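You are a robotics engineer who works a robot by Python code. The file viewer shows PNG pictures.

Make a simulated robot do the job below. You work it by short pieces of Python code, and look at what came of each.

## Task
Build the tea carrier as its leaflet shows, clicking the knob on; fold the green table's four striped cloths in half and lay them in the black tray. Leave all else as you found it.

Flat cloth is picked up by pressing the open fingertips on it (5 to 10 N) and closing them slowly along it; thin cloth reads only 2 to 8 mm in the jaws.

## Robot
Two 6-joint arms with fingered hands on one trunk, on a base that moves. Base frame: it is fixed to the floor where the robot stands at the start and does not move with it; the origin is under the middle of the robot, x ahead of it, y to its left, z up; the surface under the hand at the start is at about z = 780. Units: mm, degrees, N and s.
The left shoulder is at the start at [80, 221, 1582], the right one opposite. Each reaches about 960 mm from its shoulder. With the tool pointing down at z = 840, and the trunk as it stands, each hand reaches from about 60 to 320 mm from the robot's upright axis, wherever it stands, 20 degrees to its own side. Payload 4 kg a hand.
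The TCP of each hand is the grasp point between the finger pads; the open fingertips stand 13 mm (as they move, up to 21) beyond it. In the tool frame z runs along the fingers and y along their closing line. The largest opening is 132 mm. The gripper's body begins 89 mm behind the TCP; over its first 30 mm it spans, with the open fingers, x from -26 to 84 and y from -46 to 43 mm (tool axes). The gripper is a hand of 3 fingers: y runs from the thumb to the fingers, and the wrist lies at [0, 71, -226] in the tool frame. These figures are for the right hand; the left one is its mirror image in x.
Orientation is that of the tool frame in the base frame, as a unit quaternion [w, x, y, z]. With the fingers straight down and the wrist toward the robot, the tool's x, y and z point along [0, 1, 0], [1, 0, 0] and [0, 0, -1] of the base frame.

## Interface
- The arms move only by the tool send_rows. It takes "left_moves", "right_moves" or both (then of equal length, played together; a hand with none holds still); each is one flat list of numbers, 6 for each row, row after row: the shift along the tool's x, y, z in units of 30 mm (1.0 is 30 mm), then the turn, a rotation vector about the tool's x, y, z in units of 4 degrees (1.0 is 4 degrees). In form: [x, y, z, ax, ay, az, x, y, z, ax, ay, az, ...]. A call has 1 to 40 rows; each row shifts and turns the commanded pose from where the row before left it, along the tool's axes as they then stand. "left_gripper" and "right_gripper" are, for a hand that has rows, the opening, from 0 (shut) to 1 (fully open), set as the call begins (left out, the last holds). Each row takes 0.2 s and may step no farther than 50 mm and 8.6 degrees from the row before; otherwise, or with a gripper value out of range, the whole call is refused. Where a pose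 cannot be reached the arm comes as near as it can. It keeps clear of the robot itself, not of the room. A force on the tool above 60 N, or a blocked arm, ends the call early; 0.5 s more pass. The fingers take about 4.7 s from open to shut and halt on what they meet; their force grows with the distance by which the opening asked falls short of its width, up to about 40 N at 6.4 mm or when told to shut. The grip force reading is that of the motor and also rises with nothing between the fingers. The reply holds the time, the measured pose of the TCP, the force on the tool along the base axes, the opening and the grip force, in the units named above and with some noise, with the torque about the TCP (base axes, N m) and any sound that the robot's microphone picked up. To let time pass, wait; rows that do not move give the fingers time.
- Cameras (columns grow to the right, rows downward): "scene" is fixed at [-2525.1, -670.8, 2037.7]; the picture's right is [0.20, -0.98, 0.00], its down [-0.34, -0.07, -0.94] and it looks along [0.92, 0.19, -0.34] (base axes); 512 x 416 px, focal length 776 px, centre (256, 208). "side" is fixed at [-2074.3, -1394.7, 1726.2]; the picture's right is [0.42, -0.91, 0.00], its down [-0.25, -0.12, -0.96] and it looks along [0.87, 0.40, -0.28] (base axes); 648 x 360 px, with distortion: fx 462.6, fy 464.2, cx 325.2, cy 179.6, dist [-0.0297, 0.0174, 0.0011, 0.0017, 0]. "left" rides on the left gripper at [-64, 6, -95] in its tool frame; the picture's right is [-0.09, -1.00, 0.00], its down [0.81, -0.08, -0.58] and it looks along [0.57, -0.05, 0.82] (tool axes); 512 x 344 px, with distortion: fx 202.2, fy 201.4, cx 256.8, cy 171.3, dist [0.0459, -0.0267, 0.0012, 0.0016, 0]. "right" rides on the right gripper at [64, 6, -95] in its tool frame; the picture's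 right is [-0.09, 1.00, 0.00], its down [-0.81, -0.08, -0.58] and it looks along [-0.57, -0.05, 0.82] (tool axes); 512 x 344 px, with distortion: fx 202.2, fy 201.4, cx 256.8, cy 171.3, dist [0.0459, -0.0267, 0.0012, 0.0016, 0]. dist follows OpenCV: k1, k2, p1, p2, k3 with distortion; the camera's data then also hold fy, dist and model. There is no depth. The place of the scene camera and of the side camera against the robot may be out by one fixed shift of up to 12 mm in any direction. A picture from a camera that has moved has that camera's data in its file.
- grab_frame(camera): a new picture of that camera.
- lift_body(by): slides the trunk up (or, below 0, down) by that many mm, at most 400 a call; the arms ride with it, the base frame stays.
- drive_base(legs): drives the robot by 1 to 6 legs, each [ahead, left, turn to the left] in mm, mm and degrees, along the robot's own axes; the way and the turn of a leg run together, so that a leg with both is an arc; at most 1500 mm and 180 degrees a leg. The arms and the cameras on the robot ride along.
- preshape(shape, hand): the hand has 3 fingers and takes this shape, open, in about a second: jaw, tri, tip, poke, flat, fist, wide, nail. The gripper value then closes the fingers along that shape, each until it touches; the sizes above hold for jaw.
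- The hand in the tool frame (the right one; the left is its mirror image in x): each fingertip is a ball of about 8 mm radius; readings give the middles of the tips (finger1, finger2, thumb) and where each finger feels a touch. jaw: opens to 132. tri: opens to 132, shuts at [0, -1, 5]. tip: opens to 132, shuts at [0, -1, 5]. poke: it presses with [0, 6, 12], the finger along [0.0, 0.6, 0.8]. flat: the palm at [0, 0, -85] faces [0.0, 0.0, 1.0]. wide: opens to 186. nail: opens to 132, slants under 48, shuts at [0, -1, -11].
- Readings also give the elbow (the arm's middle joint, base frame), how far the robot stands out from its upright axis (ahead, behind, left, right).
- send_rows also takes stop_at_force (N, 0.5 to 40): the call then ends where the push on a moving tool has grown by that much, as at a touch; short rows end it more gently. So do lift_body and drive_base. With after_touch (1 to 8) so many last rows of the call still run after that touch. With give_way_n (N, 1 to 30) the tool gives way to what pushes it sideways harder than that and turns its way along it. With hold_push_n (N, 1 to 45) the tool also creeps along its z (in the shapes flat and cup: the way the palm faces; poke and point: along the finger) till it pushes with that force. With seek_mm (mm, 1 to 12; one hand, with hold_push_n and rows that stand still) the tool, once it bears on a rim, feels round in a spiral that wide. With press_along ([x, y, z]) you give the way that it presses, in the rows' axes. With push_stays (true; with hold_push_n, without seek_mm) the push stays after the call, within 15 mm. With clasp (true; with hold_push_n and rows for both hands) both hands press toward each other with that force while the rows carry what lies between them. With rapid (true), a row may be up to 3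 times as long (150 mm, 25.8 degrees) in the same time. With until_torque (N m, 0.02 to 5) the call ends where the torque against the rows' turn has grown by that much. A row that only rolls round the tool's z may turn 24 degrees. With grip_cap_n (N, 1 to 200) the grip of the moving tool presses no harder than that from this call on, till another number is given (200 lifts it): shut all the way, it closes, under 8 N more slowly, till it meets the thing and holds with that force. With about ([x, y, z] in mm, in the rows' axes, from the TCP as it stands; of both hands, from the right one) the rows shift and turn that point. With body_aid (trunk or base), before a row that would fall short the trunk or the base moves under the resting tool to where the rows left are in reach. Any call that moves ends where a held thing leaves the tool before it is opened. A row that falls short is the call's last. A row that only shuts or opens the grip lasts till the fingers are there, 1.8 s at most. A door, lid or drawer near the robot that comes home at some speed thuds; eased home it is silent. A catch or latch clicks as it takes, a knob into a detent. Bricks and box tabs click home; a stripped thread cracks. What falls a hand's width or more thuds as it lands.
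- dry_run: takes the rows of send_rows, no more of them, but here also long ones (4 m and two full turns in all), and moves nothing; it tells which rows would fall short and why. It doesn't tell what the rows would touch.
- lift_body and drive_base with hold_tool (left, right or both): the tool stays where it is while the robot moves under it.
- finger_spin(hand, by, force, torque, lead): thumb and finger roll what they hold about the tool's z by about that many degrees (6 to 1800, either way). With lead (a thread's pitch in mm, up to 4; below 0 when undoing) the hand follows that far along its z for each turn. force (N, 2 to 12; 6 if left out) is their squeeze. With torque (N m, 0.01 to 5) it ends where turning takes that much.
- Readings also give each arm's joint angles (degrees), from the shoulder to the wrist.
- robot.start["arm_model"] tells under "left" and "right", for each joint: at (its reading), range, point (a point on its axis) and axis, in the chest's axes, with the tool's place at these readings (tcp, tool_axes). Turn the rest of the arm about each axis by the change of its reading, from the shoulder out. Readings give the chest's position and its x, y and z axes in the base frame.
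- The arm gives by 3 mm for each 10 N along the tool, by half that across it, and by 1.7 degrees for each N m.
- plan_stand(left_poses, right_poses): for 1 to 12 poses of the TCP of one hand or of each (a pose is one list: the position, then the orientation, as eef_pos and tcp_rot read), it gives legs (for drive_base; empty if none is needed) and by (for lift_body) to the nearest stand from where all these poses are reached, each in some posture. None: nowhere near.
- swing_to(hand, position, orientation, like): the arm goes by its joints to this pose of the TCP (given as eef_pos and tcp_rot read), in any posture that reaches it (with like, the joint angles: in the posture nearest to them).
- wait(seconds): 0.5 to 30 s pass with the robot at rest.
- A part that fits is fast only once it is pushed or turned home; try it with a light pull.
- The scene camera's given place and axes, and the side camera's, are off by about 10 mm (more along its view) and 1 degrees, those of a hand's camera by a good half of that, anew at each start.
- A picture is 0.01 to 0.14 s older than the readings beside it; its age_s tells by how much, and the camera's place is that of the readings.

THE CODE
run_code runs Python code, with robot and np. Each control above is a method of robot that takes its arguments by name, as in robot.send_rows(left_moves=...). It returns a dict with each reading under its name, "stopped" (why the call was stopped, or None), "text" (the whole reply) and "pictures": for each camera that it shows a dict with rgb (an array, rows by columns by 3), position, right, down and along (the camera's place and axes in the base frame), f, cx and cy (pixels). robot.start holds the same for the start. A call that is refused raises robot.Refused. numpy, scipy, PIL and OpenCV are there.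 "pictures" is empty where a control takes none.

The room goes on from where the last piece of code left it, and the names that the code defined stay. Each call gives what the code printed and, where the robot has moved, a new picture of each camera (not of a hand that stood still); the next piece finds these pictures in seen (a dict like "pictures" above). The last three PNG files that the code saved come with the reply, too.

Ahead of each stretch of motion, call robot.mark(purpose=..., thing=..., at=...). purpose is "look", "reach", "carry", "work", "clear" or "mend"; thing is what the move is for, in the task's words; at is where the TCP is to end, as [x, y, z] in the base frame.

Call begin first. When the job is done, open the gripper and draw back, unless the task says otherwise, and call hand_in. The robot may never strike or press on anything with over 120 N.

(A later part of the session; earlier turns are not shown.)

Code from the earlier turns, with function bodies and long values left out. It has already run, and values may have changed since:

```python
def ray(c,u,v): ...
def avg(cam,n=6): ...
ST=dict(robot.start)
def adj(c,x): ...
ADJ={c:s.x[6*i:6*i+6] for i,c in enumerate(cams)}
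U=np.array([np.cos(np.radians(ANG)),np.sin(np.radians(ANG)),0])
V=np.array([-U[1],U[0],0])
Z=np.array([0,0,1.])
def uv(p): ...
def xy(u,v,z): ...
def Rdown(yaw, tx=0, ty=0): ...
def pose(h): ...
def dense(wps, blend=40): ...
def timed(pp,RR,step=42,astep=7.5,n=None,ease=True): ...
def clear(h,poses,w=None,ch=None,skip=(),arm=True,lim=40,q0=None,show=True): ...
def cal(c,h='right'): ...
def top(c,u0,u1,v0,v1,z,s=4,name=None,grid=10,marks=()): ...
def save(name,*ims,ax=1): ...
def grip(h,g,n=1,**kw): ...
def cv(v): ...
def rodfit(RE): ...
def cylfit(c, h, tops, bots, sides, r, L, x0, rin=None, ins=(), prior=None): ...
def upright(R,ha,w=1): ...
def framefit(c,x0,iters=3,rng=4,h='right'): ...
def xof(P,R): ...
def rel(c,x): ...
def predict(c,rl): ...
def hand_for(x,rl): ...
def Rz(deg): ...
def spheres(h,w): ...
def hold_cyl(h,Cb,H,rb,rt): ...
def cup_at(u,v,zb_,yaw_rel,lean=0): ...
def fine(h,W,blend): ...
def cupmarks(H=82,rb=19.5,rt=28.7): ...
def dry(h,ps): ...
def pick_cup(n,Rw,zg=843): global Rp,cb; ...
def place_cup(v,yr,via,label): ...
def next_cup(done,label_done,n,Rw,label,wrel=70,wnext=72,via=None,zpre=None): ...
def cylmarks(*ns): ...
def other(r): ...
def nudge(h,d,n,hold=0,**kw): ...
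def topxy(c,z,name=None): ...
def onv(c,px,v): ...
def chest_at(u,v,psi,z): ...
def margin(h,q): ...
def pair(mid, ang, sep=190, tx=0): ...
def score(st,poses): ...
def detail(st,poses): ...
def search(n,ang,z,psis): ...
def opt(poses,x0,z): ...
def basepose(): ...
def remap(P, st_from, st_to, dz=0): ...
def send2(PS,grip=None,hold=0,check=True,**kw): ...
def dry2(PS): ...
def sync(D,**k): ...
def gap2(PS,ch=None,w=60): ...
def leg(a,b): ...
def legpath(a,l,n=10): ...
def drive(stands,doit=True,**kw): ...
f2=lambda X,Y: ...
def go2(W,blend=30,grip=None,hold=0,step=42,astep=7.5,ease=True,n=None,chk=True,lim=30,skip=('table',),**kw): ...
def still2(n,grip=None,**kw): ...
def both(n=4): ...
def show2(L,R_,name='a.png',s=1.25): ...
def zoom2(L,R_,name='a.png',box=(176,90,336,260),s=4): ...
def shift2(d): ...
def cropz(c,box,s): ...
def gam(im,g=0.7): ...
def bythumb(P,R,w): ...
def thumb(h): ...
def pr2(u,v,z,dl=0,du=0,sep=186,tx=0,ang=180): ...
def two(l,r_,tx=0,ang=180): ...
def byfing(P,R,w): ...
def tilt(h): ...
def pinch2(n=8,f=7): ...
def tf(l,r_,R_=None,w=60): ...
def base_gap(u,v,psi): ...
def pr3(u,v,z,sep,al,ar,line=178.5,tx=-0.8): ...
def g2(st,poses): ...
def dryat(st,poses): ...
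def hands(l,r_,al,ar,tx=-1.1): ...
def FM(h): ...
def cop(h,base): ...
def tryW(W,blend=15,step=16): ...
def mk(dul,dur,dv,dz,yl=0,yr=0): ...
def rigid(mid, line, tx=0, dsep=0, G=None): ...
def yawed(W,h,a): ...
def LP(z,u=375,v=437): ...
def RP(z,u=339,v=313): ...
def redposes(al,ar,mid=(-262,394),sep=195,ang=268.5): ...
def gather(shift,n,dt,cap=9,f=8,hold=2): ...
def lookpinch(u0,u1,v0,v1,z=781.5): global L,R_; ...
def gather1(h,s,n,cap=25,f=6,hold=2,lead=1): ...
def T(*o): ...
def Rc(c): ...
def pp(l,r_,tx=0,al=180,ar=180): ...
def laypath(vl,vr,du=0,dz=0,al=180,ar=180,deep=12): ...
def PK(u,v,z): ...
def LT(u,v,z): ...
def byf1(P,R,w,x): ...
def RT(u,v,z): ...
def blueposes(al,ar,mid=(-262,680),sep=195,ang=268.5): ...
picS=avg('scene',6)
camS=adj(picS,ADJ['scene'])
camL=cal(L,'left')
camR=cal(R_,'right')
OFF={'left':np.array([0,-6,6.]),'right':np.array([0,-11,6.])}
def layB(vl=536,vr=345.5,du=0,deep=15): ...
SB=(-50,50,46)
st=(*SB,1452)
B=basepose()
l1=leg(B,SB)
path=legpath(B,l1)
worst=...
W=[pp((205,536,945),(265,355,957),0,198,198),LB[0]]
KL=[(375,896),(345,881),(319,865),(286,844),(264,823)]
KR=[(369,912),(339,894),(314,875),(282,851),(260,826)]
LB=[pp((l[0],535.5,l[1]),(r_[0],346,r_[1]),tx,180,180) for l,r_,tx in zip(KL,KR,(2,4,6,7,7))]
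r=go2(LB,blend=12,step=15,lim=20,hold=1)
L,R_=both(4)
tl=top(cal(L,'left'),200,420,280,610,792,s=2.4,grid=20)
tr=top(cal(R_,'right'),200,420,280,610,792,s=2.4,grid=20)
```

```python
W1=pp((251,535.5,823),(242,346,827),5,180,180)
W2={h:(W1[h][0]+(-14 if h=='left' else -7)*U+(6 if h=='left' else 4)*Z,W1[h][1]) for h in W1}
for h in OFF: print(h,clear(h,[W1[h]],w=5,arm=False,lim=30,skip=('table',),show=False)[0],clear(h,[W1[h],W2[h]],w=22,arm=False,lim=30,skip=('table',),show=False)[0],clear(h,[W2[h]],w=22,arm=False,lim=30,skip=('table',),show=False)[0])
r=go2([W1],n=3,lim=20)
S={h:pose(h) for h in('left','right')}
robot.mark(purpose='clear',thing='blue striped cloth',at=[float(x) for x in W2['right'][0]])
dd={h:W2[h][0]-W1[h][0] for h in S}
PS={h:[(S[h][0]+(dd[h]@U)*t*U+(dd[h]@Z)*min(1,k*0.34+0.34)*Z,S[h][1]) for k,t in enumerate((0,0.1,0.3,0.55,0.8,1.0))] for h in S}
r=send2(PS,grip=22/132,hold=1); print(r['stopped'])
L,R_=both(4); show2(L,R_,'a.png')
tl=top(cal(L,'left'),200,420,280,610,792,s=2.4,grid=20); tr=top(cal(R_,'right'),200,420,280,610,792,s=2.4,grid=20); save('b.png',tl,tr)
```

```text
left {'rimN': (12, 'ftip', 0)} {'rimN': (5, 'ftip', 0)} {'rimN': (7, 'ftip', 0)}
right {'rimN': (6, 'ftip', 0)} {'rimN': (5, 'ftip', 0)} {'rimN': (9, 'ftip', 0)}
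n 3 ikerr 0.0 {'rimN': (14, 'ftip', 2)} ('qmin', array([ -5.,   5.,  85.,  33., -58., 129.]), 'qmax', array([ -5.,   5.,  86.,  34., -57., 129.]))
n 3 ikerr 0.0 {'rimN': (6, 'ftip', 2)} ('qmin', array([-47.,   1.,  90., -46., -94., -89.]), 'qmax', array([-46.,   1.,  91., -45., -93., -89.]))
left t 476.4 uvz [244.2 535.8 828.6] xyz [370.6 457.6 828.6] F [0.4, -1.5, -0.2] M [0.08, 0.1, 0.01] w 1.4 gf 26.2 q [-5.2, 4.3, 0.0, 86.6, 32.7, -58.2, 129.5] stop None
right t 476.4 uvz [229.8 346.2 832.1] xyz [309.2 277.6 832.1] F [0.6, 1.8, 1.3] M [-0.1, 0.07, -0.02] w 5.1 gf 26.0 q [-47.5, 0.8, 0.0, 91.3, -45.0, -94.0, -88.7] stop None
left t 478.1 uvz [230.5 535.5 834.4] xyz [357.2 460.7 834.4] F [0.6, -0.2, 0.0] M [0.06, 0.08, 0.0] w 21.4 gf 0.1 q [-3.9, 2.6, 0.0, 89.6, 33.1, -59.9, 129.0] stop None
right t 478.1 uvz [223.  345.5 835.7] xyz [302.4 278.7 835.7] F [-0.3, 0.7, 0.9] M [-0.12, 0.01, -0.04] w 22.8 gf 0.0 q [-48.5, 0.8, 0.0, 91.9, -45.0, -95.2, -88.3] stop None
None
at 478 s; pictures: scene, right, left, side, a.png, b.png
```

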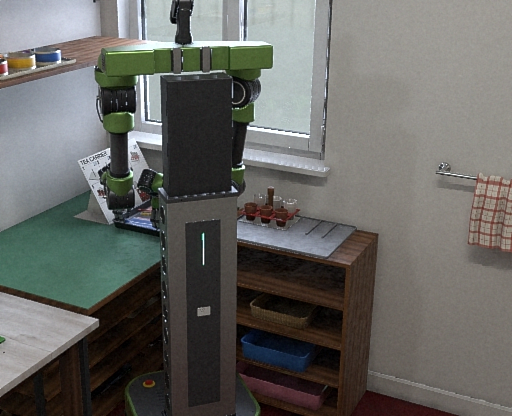

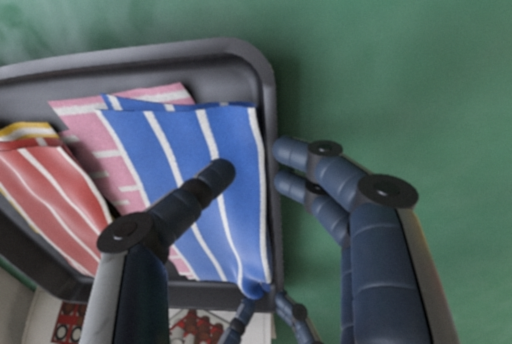

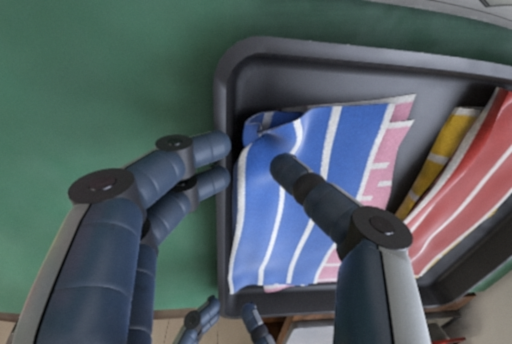

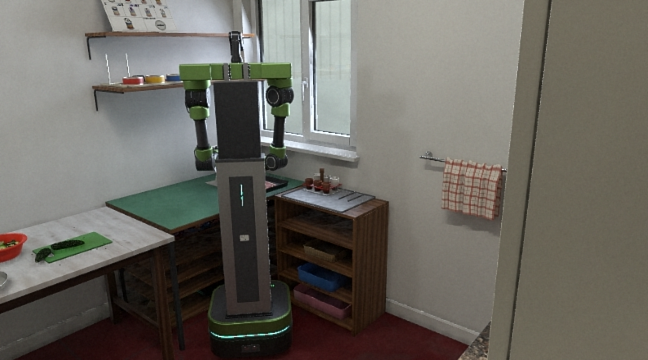

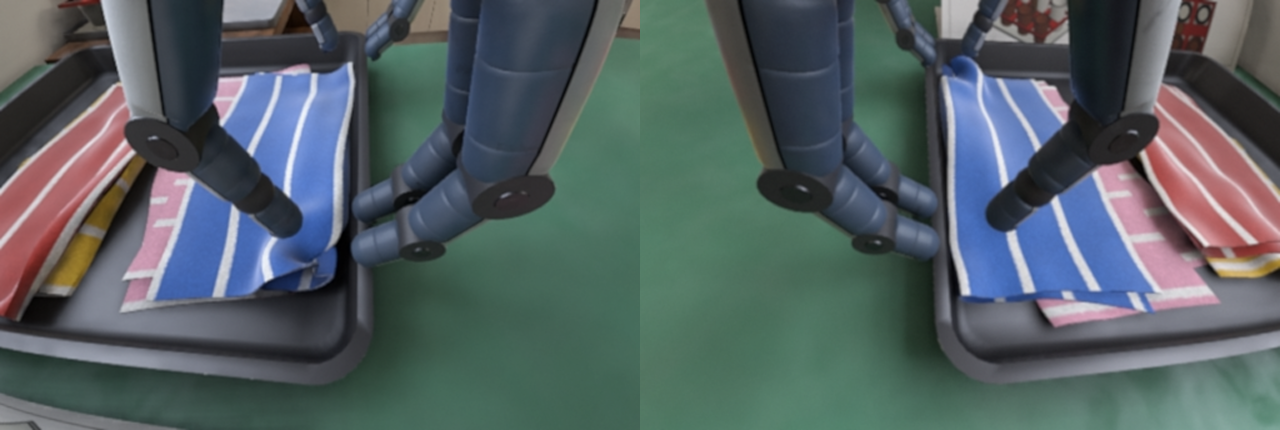

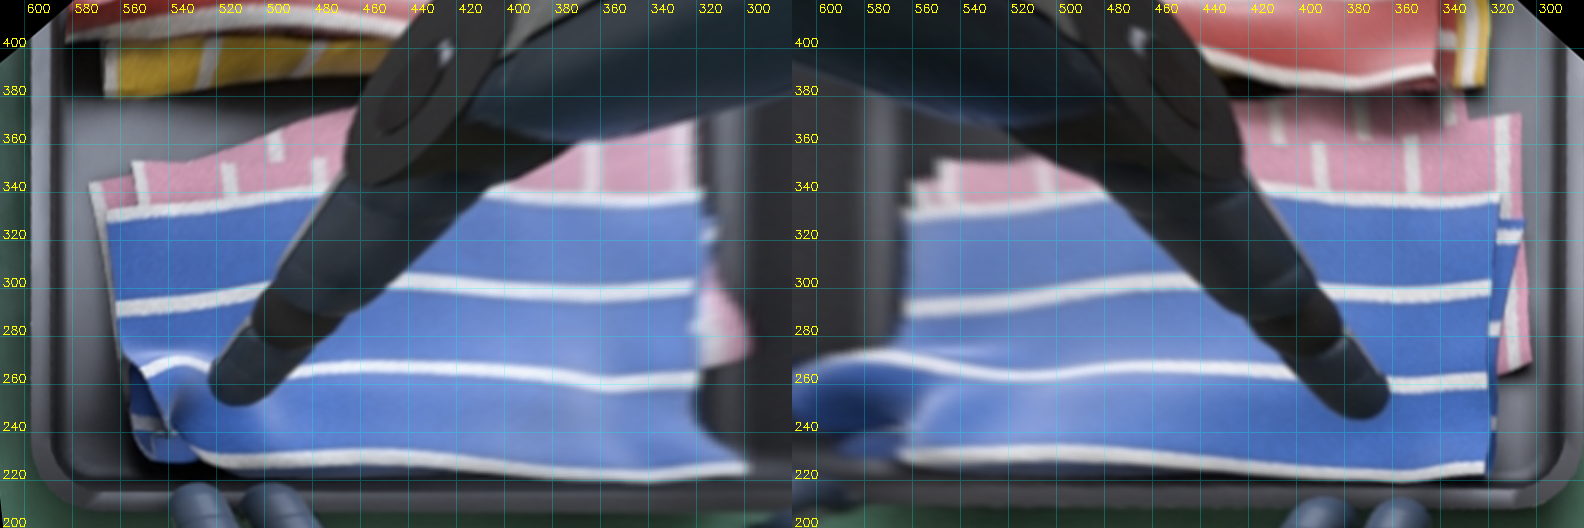

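```python
S=shift2(20*Z)
W=[S,hands((255,533,900),(255,350,900),180,180,2)]
r=go2(W,blend=12,step=24,lim=20,chk=False)
L,R_=both(4); show2(L,R_,'a.png')
tl=top(cal(L,'left'),190,550,270,620,795,s=1.8,grid=20); tr=top(cal(R_,'right'),190,550,270,620,795,s=1.8,grid=20); save('b.png',tl,tr)
picS=avg('scene',6)
save('c.png',cropz(L,(190,50,350,170),4)[::-1,::-1],cropz(R_,(200,190,360,310),4)[::-1,::-1],cropz(picS,(100,190,180,250),8))
```

```text
left t 479.6 uvz [254.9 532.7 900.7] xyz [380.2 451.9 900.7] F [0.1, -0.6, 0.2] M [0.12, 0.03, 0.02] w 21.4 gf 0.1 q [-7.3, 6.9, 0.0, 96.2, 26.6, -70.1, 139.3] stop None
right t 479.6 uvz [254.6 350.  900.2] xyz [334.1 275.1 900.2] F [-0.1, 0.8, 0.2] M [-0.15, 0.02, -0.05] w 22.8 gf 0.0 q [-42.2, 1.7, 0.0, 102.3, -42.8, -99.6, -100.2] stop None
at 480 s; pictures: scene, right, left, side, a.png, b.png, c.png
```

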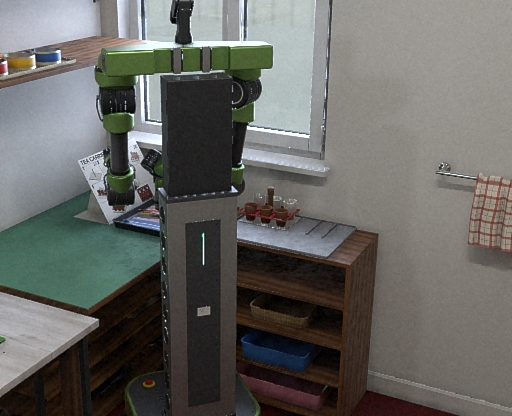

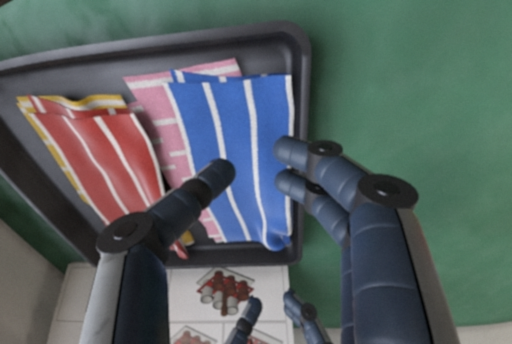

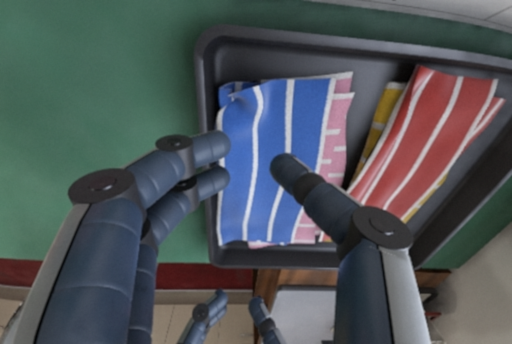

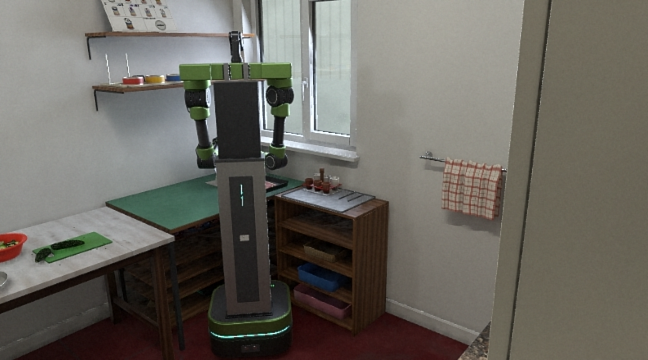

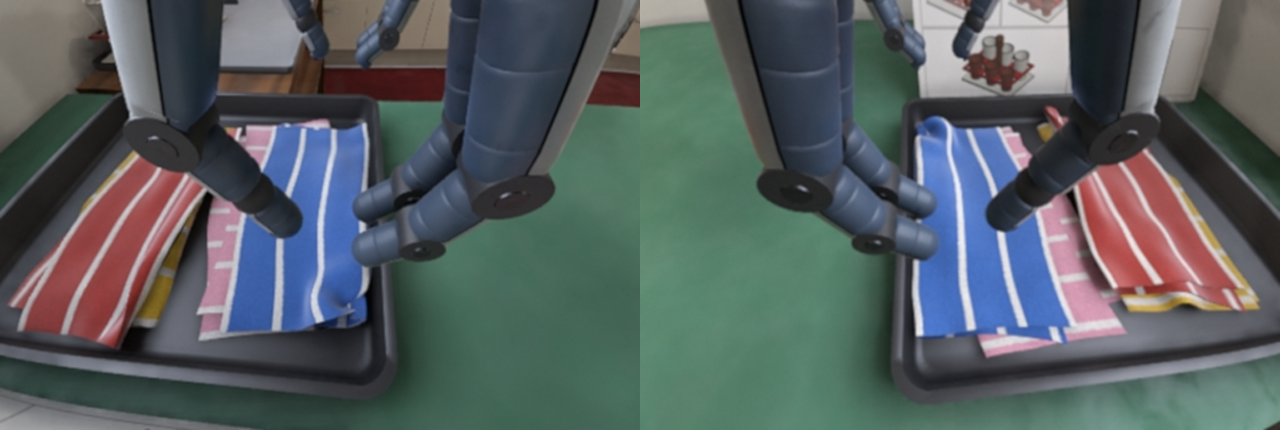

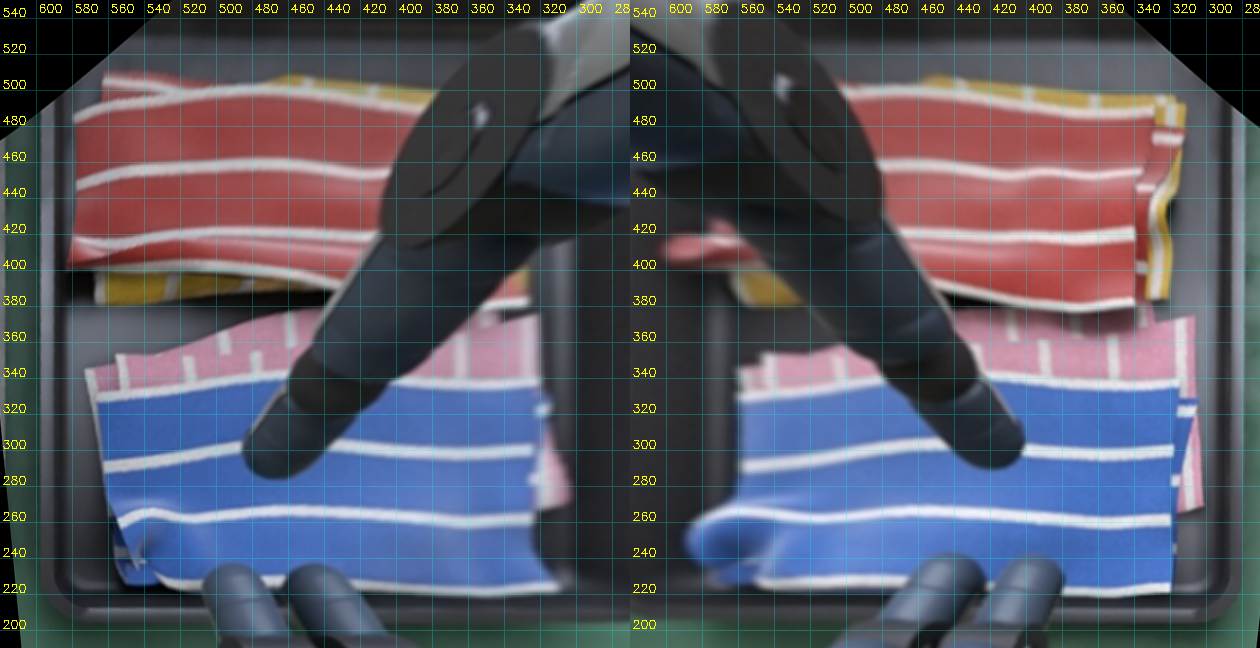

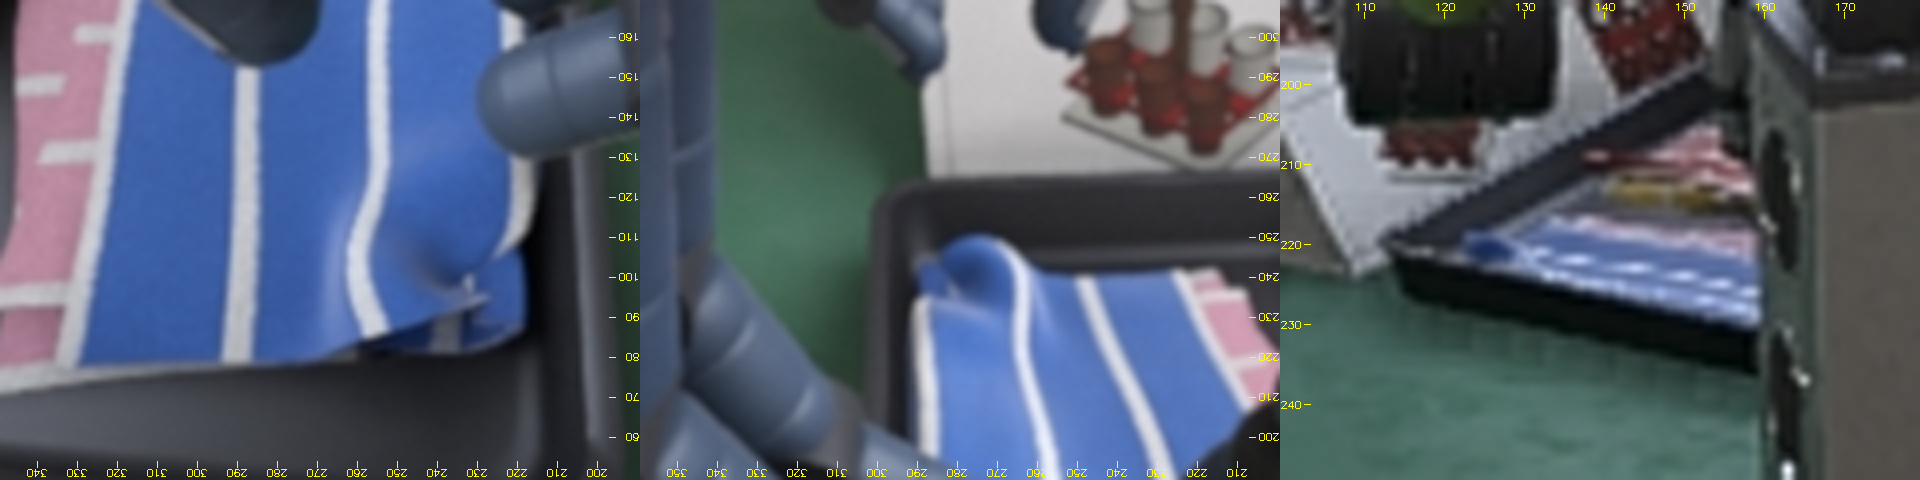

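```python
camL=cal(L,'left'); camR=cal(R_,'right')
for v_ in(548,556):
    o,d=ray(camR,266,250.5); t=(v_-o@V)/(d@V); print('blue bump',uv(o+d*t))
print('red fold end',T((camL,417,64.5),(camR,184,259)))
picD=avg('side',6)
save('a.png',cropz(picS,(225,170,385,265),6))
save('b.png',cropz(L,(340,50,510,250),4)[::-1,::-1],cropz(R_,(10,70,180,270),4)[::-1,::-1])
S0=robot.start['pictures']['scene']['rgb']; D0=robot.start['pictures']['side']['rgb']
save('c.png',np.concatenate([S0,picS['rgb'].astype(np.uint8)],1))
```

```text
blue bump [262.2 548.  821. ]
blue bump [262.9 556.  815.8]
red fold end (array([398.4, 583.5, 805. ]), array([4.2, 4.2]))
at 480 s; pictures: a.png, b.png, c.png
```

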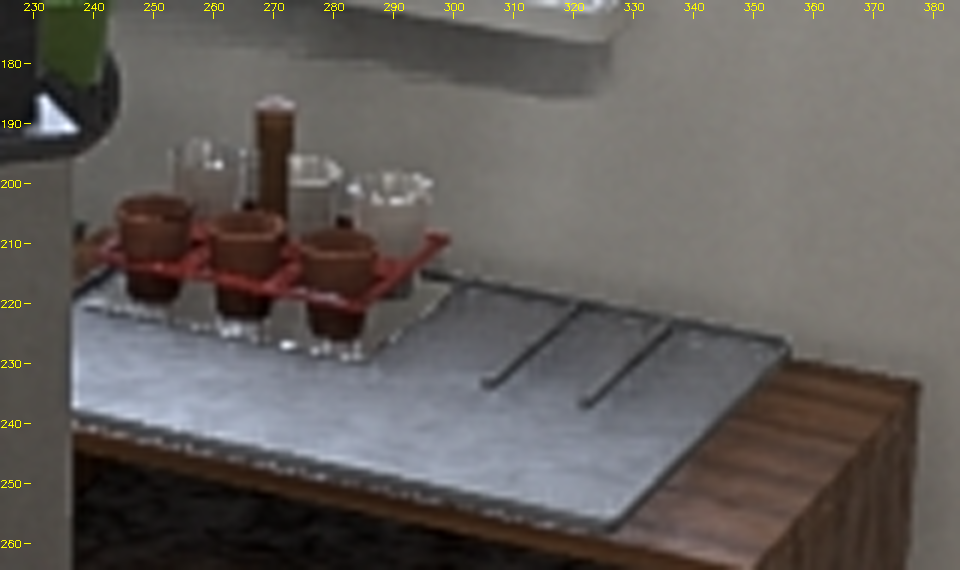

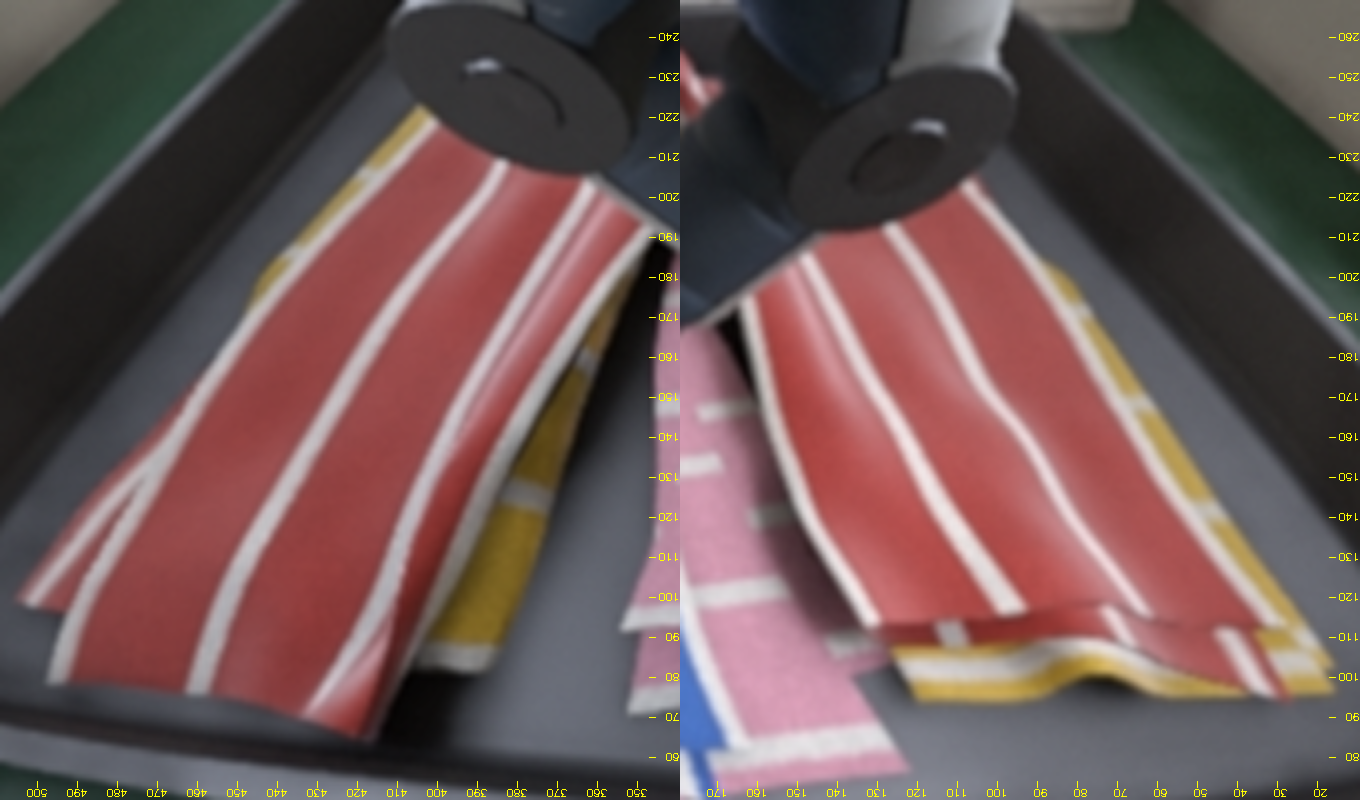

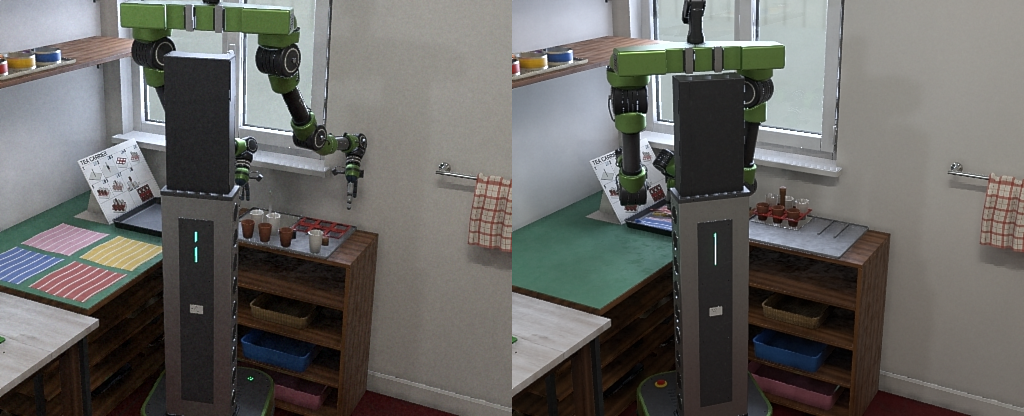

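```python
RL=Rdown(180,15); w_=21.4
def LF(u,v,z): return byfing(xy(u,v,z),RL,w_)
wp=[pose('left'),LF(308,536,830),LF(312,536,803)]
PS={'left':timed(*dense(wp,20),step=20,astep=5,ease=True)}
b,e=clear('left',PS['left']+[LF(312,536,795),LF(330,536,795)],lim=30,skip=('table',)); assert e<1.5 and all(x[0]>3 for x in b.values())
robot.mark(purpose='mend',thing='blue striped cloth: smooth its end',at=[float(x) for x in LF(330,536,795)[0]])
PS['left']+= [LF(312,536,798),LF(312,536,794.5)]
F0=ST['left_contact_force'][2]
r=send2(PS,hold=2)
f=ST['left_contact_force'][2]-F0; dz=float(np.clip((f-4.5)*0.4,-2,2)); print(f,dz)
P,R=pose('left'); d=18*U
r=send2({'left':[(P+dz*Z,R)]+[(P+dz*Z+d*t,R) for t in(0.15,0.4,0.65,0.88,1.0)]},hold=1)
L,R_=both(3); show2(L,R_,'a.png')
save('b.png',top(cal(L,'left'),200,420,400,610,795,s=2.6,grid=20),top(cal(R_,'right'),200,420,290,610,795,s=2.6,grid=20))
```

```text
n 10 ikerr 0.0 {'leaf2': (29, 'cam', 9)} ('qmin', array([-10.,   8.,  65.,  28., -68., 119.]), 'qmax', array([ -8.,  15.,  94.,  47., -41., 138.]))
left t 482.5 uvz [328.9 536.6 805.5] xyz [452.8 437.2 805.5] F [-0.9, -1.5, 4.9] M [0.19, 0.12, 0.09] w 21.8 gf 0.0 q [-9.0, 12.1, 0.0, 69.6, 46.5, -43.5, 118.9] stop None
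4.7 0.08000000000000007
left t 484.1 uvz [346.7 536.9 806.4] xyz [470.1 433.  806.4] F [-1.8, -0.3, 5.7] M [0.18, 0.03, 0.04] w 21.8 gf 0.0 q [-10.3, 14.5, 0.0, 66.4, 46.2, -42.0, 119.4] stop None
at 484 s; pictures: scene, left, side, a.png, b.png
```

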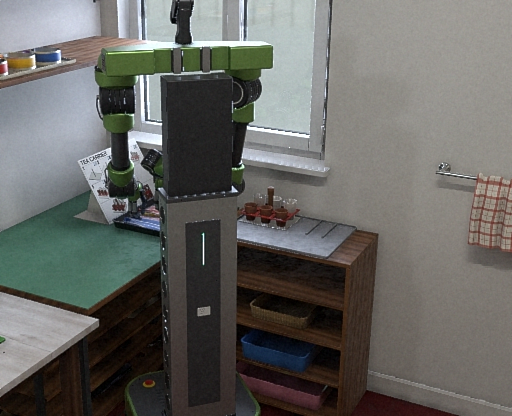

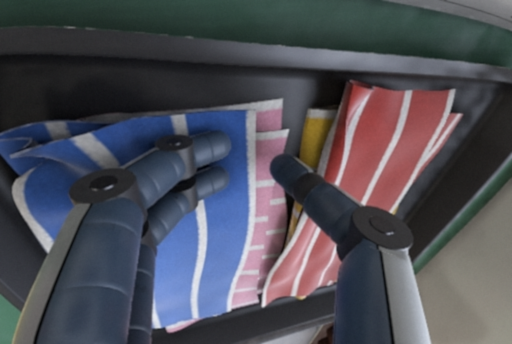

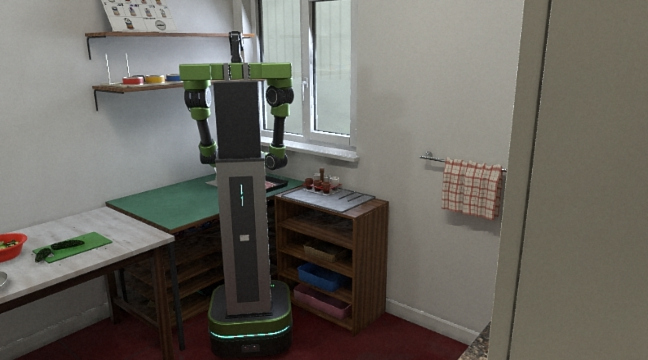

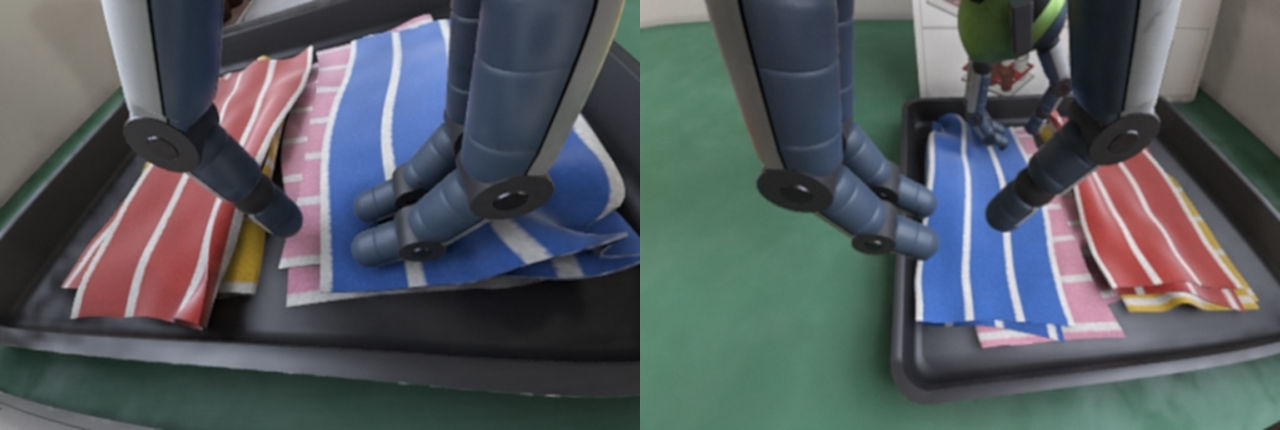

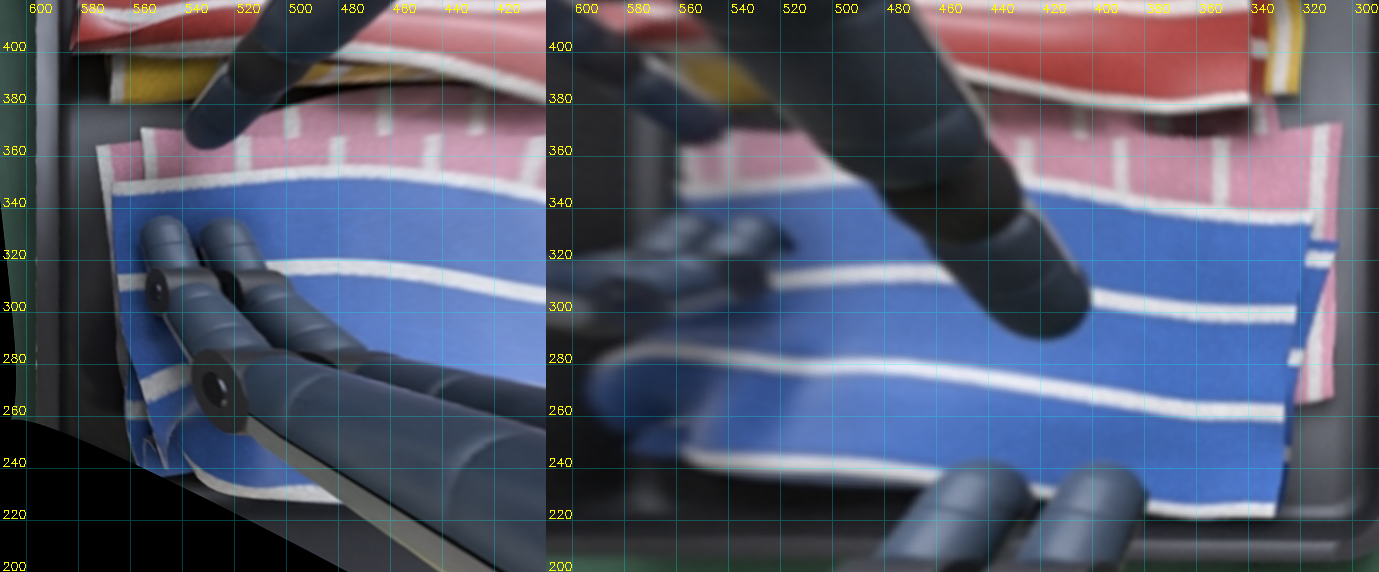

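```python
def LF2(u,v,z,tx): return byfing(xy(u,v,z),Rdown(180,tx),w_)
P,R=pose('left')
wp=[(P,R),(P+18*Z-3*U,R),LF2(286,542,828,10),LF2(274,542,806,8),LF2(264,542,799,8),LF2(254,542,799,8)]
PS={'left':timed(*dense(wp,6),step=8,astep=4,ease=True)}
b,e=clear('left',PS['left'],lim=30,skip=('table',)); assert e<1.5 and all(x[0]>3 for x in b.values())
r=send2(PS,hold=1)
P,R=pose('left')
PS={'left':timed(*dense([(P,R),(P+25*Z,R),(xy(265,533,900),Rdown(180,2))],12),step=22,astep=4,ease=True)}
robot.mark(purpose='clear',thing='blue striped cloth',at=[float(x) for x in xy(265,533,900)])
r=send2(PS)
L,R_=both(4); show2(L,R_,'a.png')
tl=top(cal(L,'left'),190,550,270,620,795,s=1.8,grid=20); tr=top(cal(R_,'right'),190,550,270,620,795,s=1.8,grid=20); save('b.png',tl,tr)
save('c.png',cropz(L,(190,50,350,170),4)[::-1,::-1],cropz(R_,(200,190,360,310),4)[::-1,::-1])
```

```text
n 15 ikerr 0.0 {'leaf2': (25, 'cam', 14), 'rimL': (27, 'f', 14), 'rimN': (7, 'f', 14)} ('qmin', array([-10.,   8.,  66.,  37., -52., 120.]), 'qmax', array([ -6.,  15.,  78.,  46., -42., 128.]))
left t 488.0 uvz [271.  541.1 804.4] xyz [397.8 456.  804.4] F [1.2, -1.0, 2.2] M [0.17, 0.06, 0.03] w 21.4 gf 0.0 q [-5.9, 7.5, 0.0, 77.7, 37.9, -51.5, 124.6] stop None
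left t 490.5 uvz [265.2 532.2 898.6] xyz [390.  448.8 898.6] F [0.4, -0.5, -0.1] M [0.1, 0.06, 0.0] w 21.8 gf 0.0 q [-8.4, 8.1, 0.0, 94.5, 25.9, -69.3, 140.1] stop None
at 491 s; pictures: scene, left, side, a.png, b.png, c.png
```

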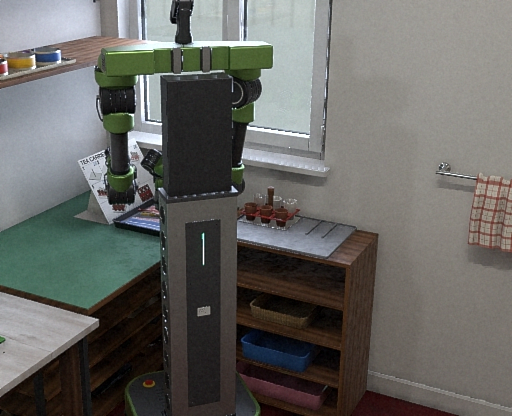

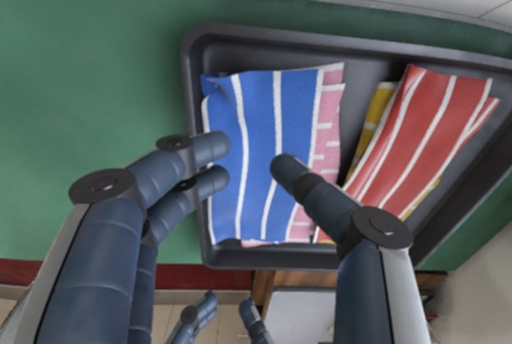

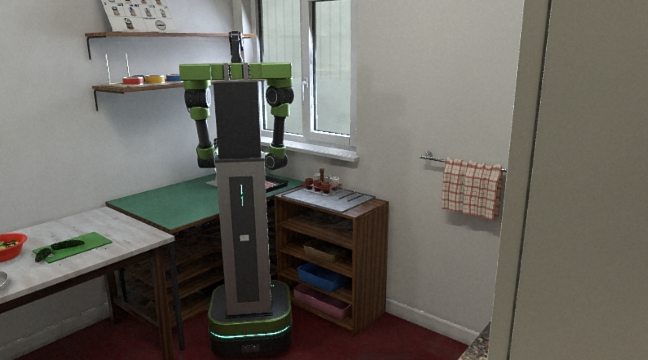

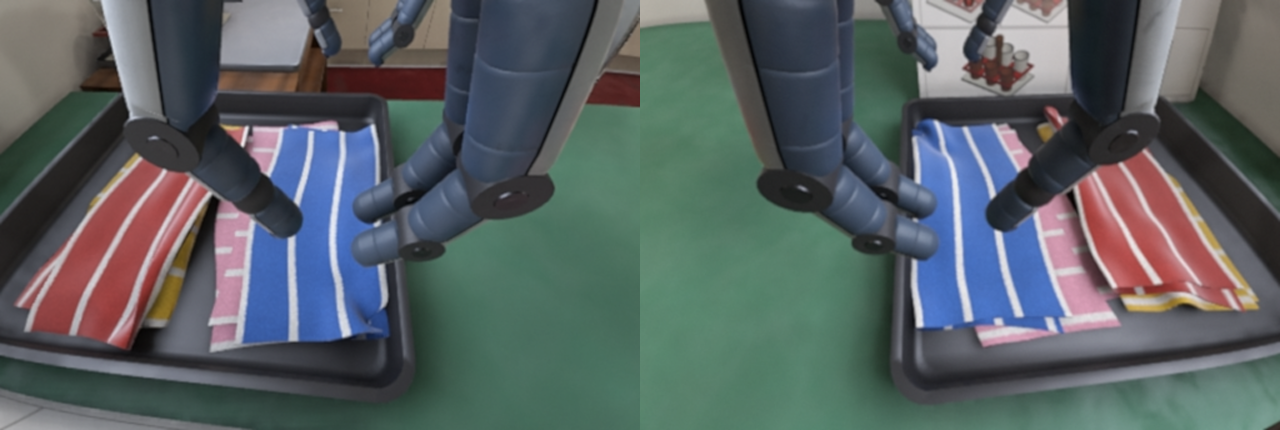

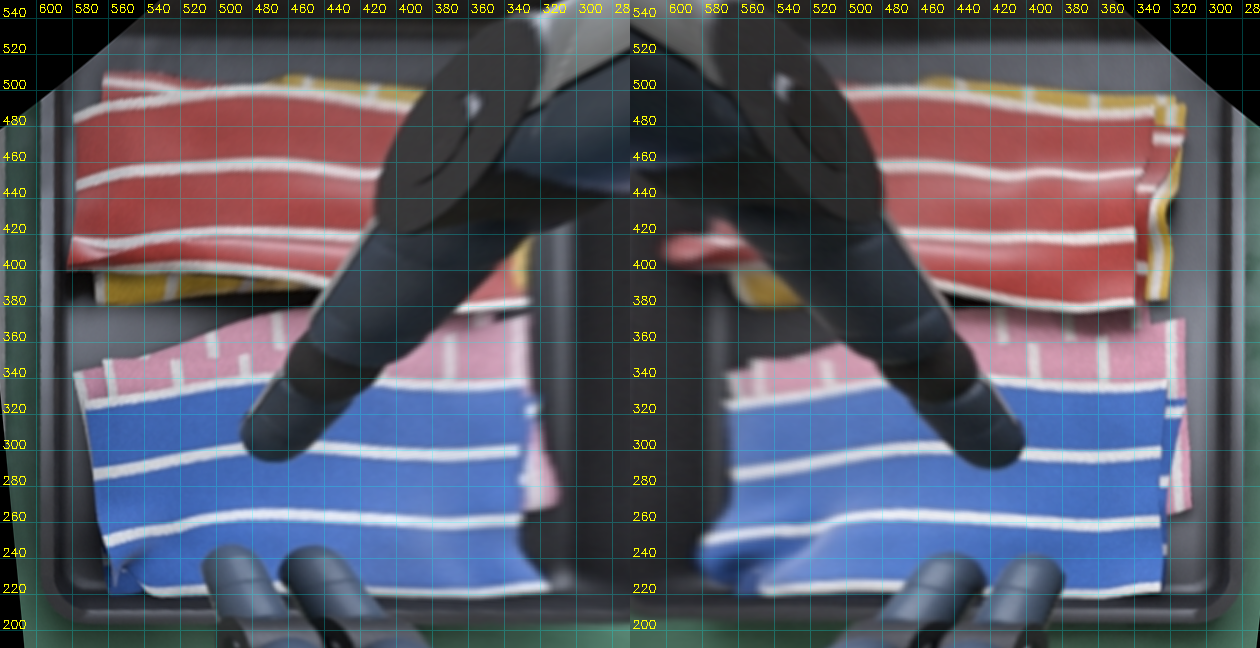

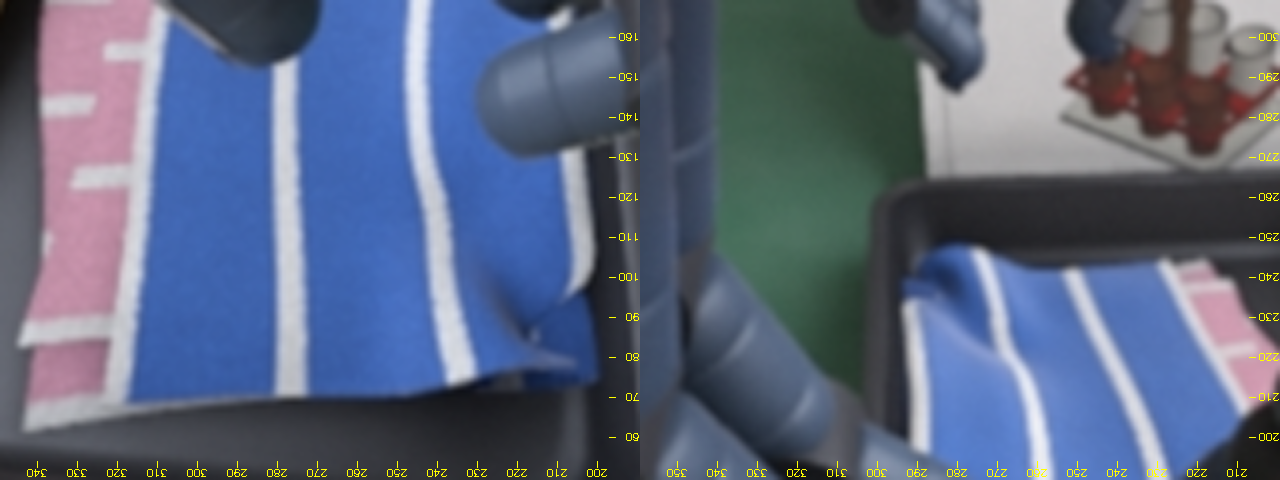

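```python
W=[hands((135,470,1000),(190,285,1000),196,196,0)]
D_={h:dense([pose(h)]+[w[h] for w in W],30) for h in('left','right')}; PS=sync(D_,step=16,astep=5)
print(gap2(PS,w=132))
for h in PS:
    b,e=clear(h,PS[h],w=132,lim=50,skip=('table',)); assert e<1.5 and all(x[0]>15 for x in b.values())
robot.mark(purpose='clear',thing='black tray with the folded cloths',at=[float(x) for x in W[-1]['right'][0]])
r=send2(PS,grip=1.0,hold=3); print(r['stopped'],other(r))
L,R_=both(4); show2(L,R_,'a.png')
tl=top(cal(L,'left'),190,570,265,620,795,s=1.8,grid=0); tr=top(cal(R_,'right'),190,570,265,620,795,s=1.8,grid=0); save('b.png',tl,tr)
picS=avg('scene',6); save('c.png',cropz(picS,(60,130,380,280),4))
```

```text
55
n 13 ikerr 0.0 {} ('qmin', array([ -8.,  -9.,  95.,  15., -85., 141.]), 'qmax', array([ -7.,   8., 131.,  25., -70., 160.]))
n 13 ikerr 0.0 {} ('qmin', array([ -51.,   -6.,  103.,  -43., -109., -118.]), 'qmax', array([ -42.,    1.,  128.,  -42., -100., -101.]))
left t 493.8 uvz [ 134.5  470.7 1000.3] xyz [ 248.1  422.  1000.3] F [0.7, -0.5, -0.1] M [0.1, 0.11, 0.01] w 131.2 gf 0.0 q [-6.0, -9.1, 0.0, 131.4, 15.7, -84.9, 159.4] stop None
right t 493.8 uvz [191.6 284.4 999.8] xyz [256.7 227.4 999.8] F [0.1, 1.2, 0.1] M [-0.22, 0.03, -0.04] w 131.6 gf 0.0 q [-51.5, -6.1, 0.0, 128.5, -42.4, -109.2, -117.5] stop None
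None ['stops so far: 1']
at 494 s; pictures: scene, right, left, side, a.png, b.png, c.png
```

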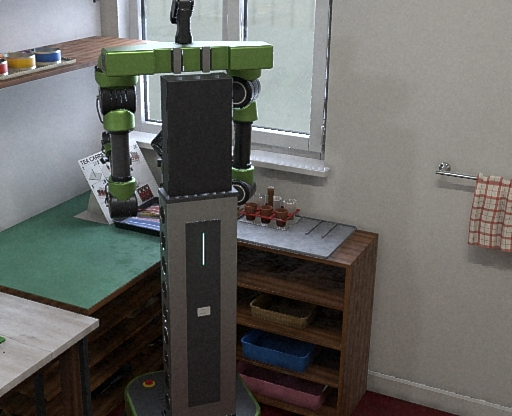

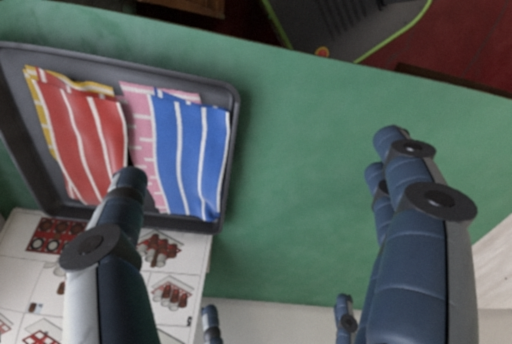

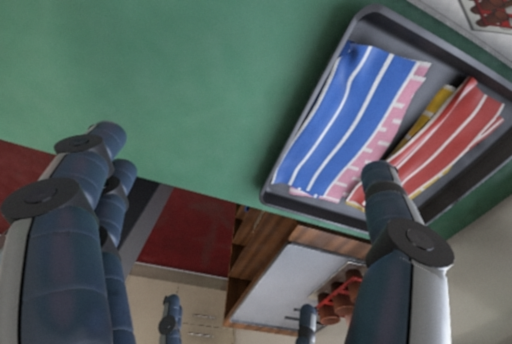

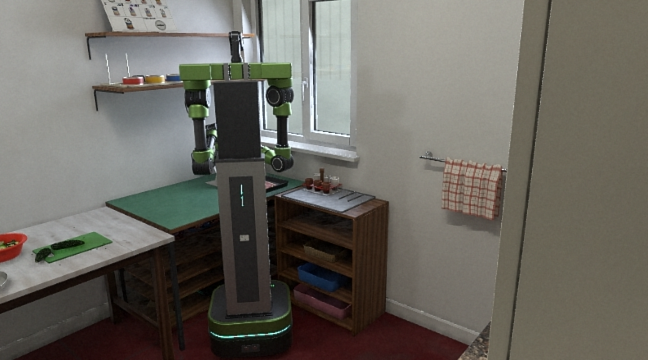

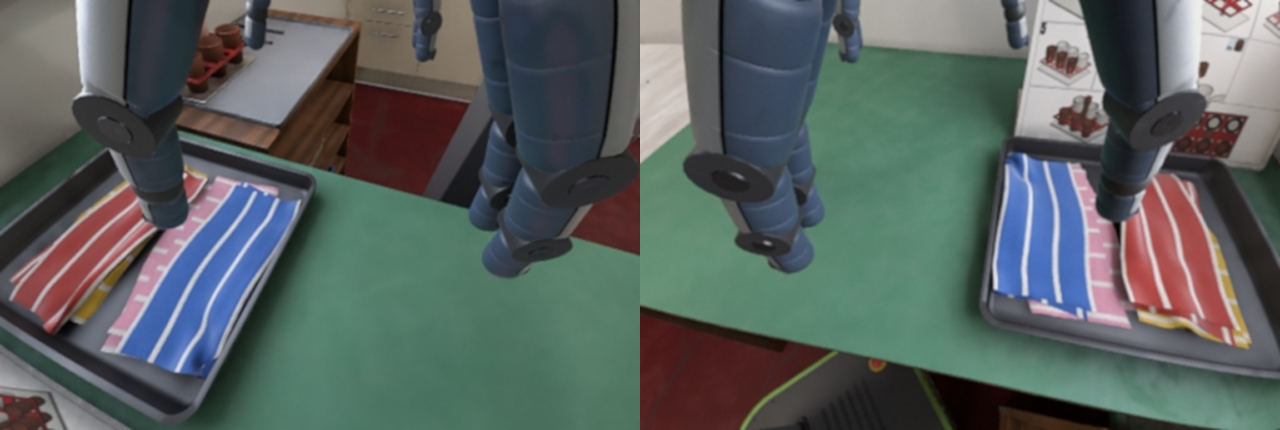

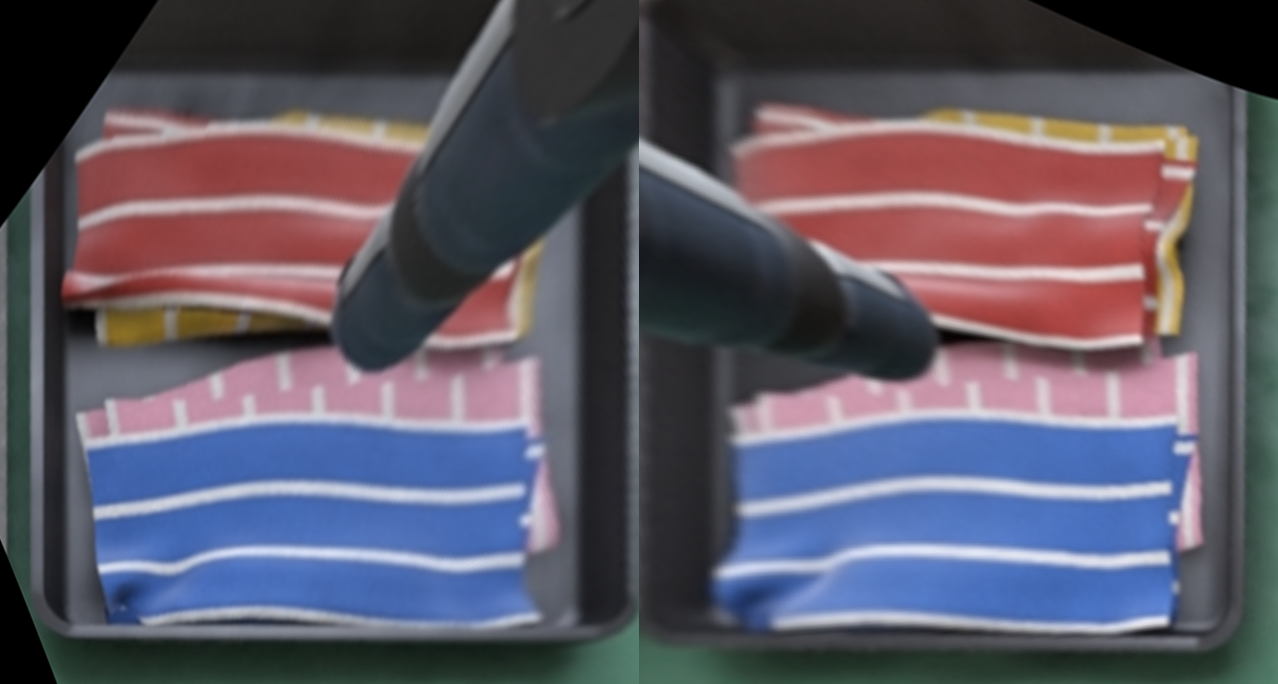

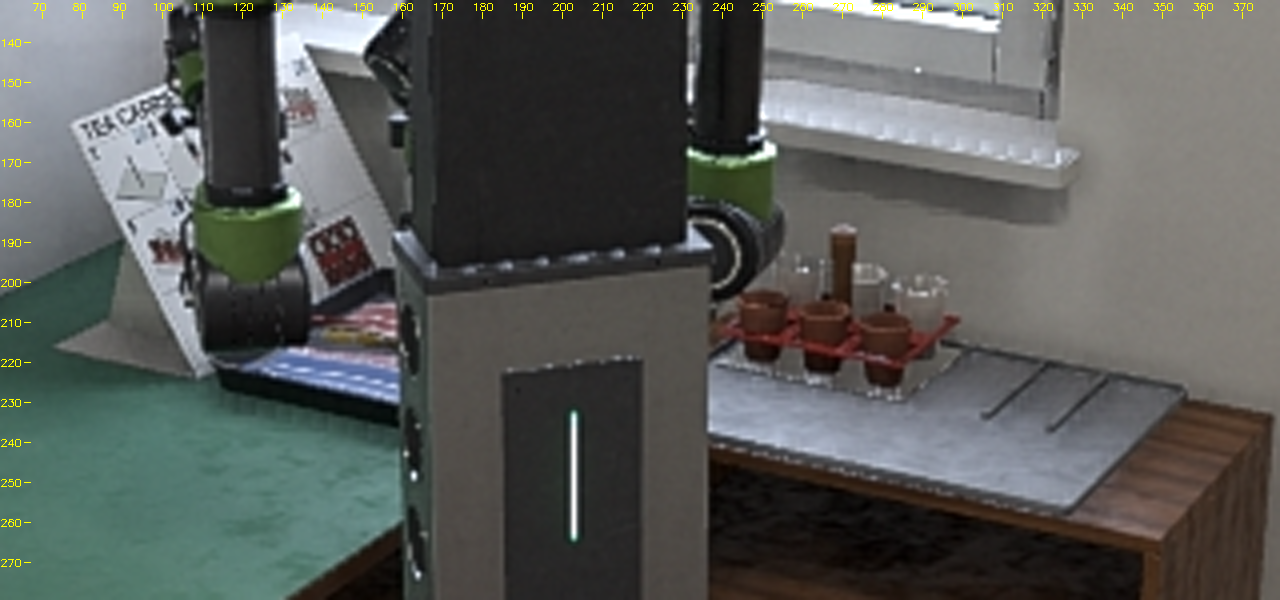

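Request:
hand_in()

```text
Handed in.
```

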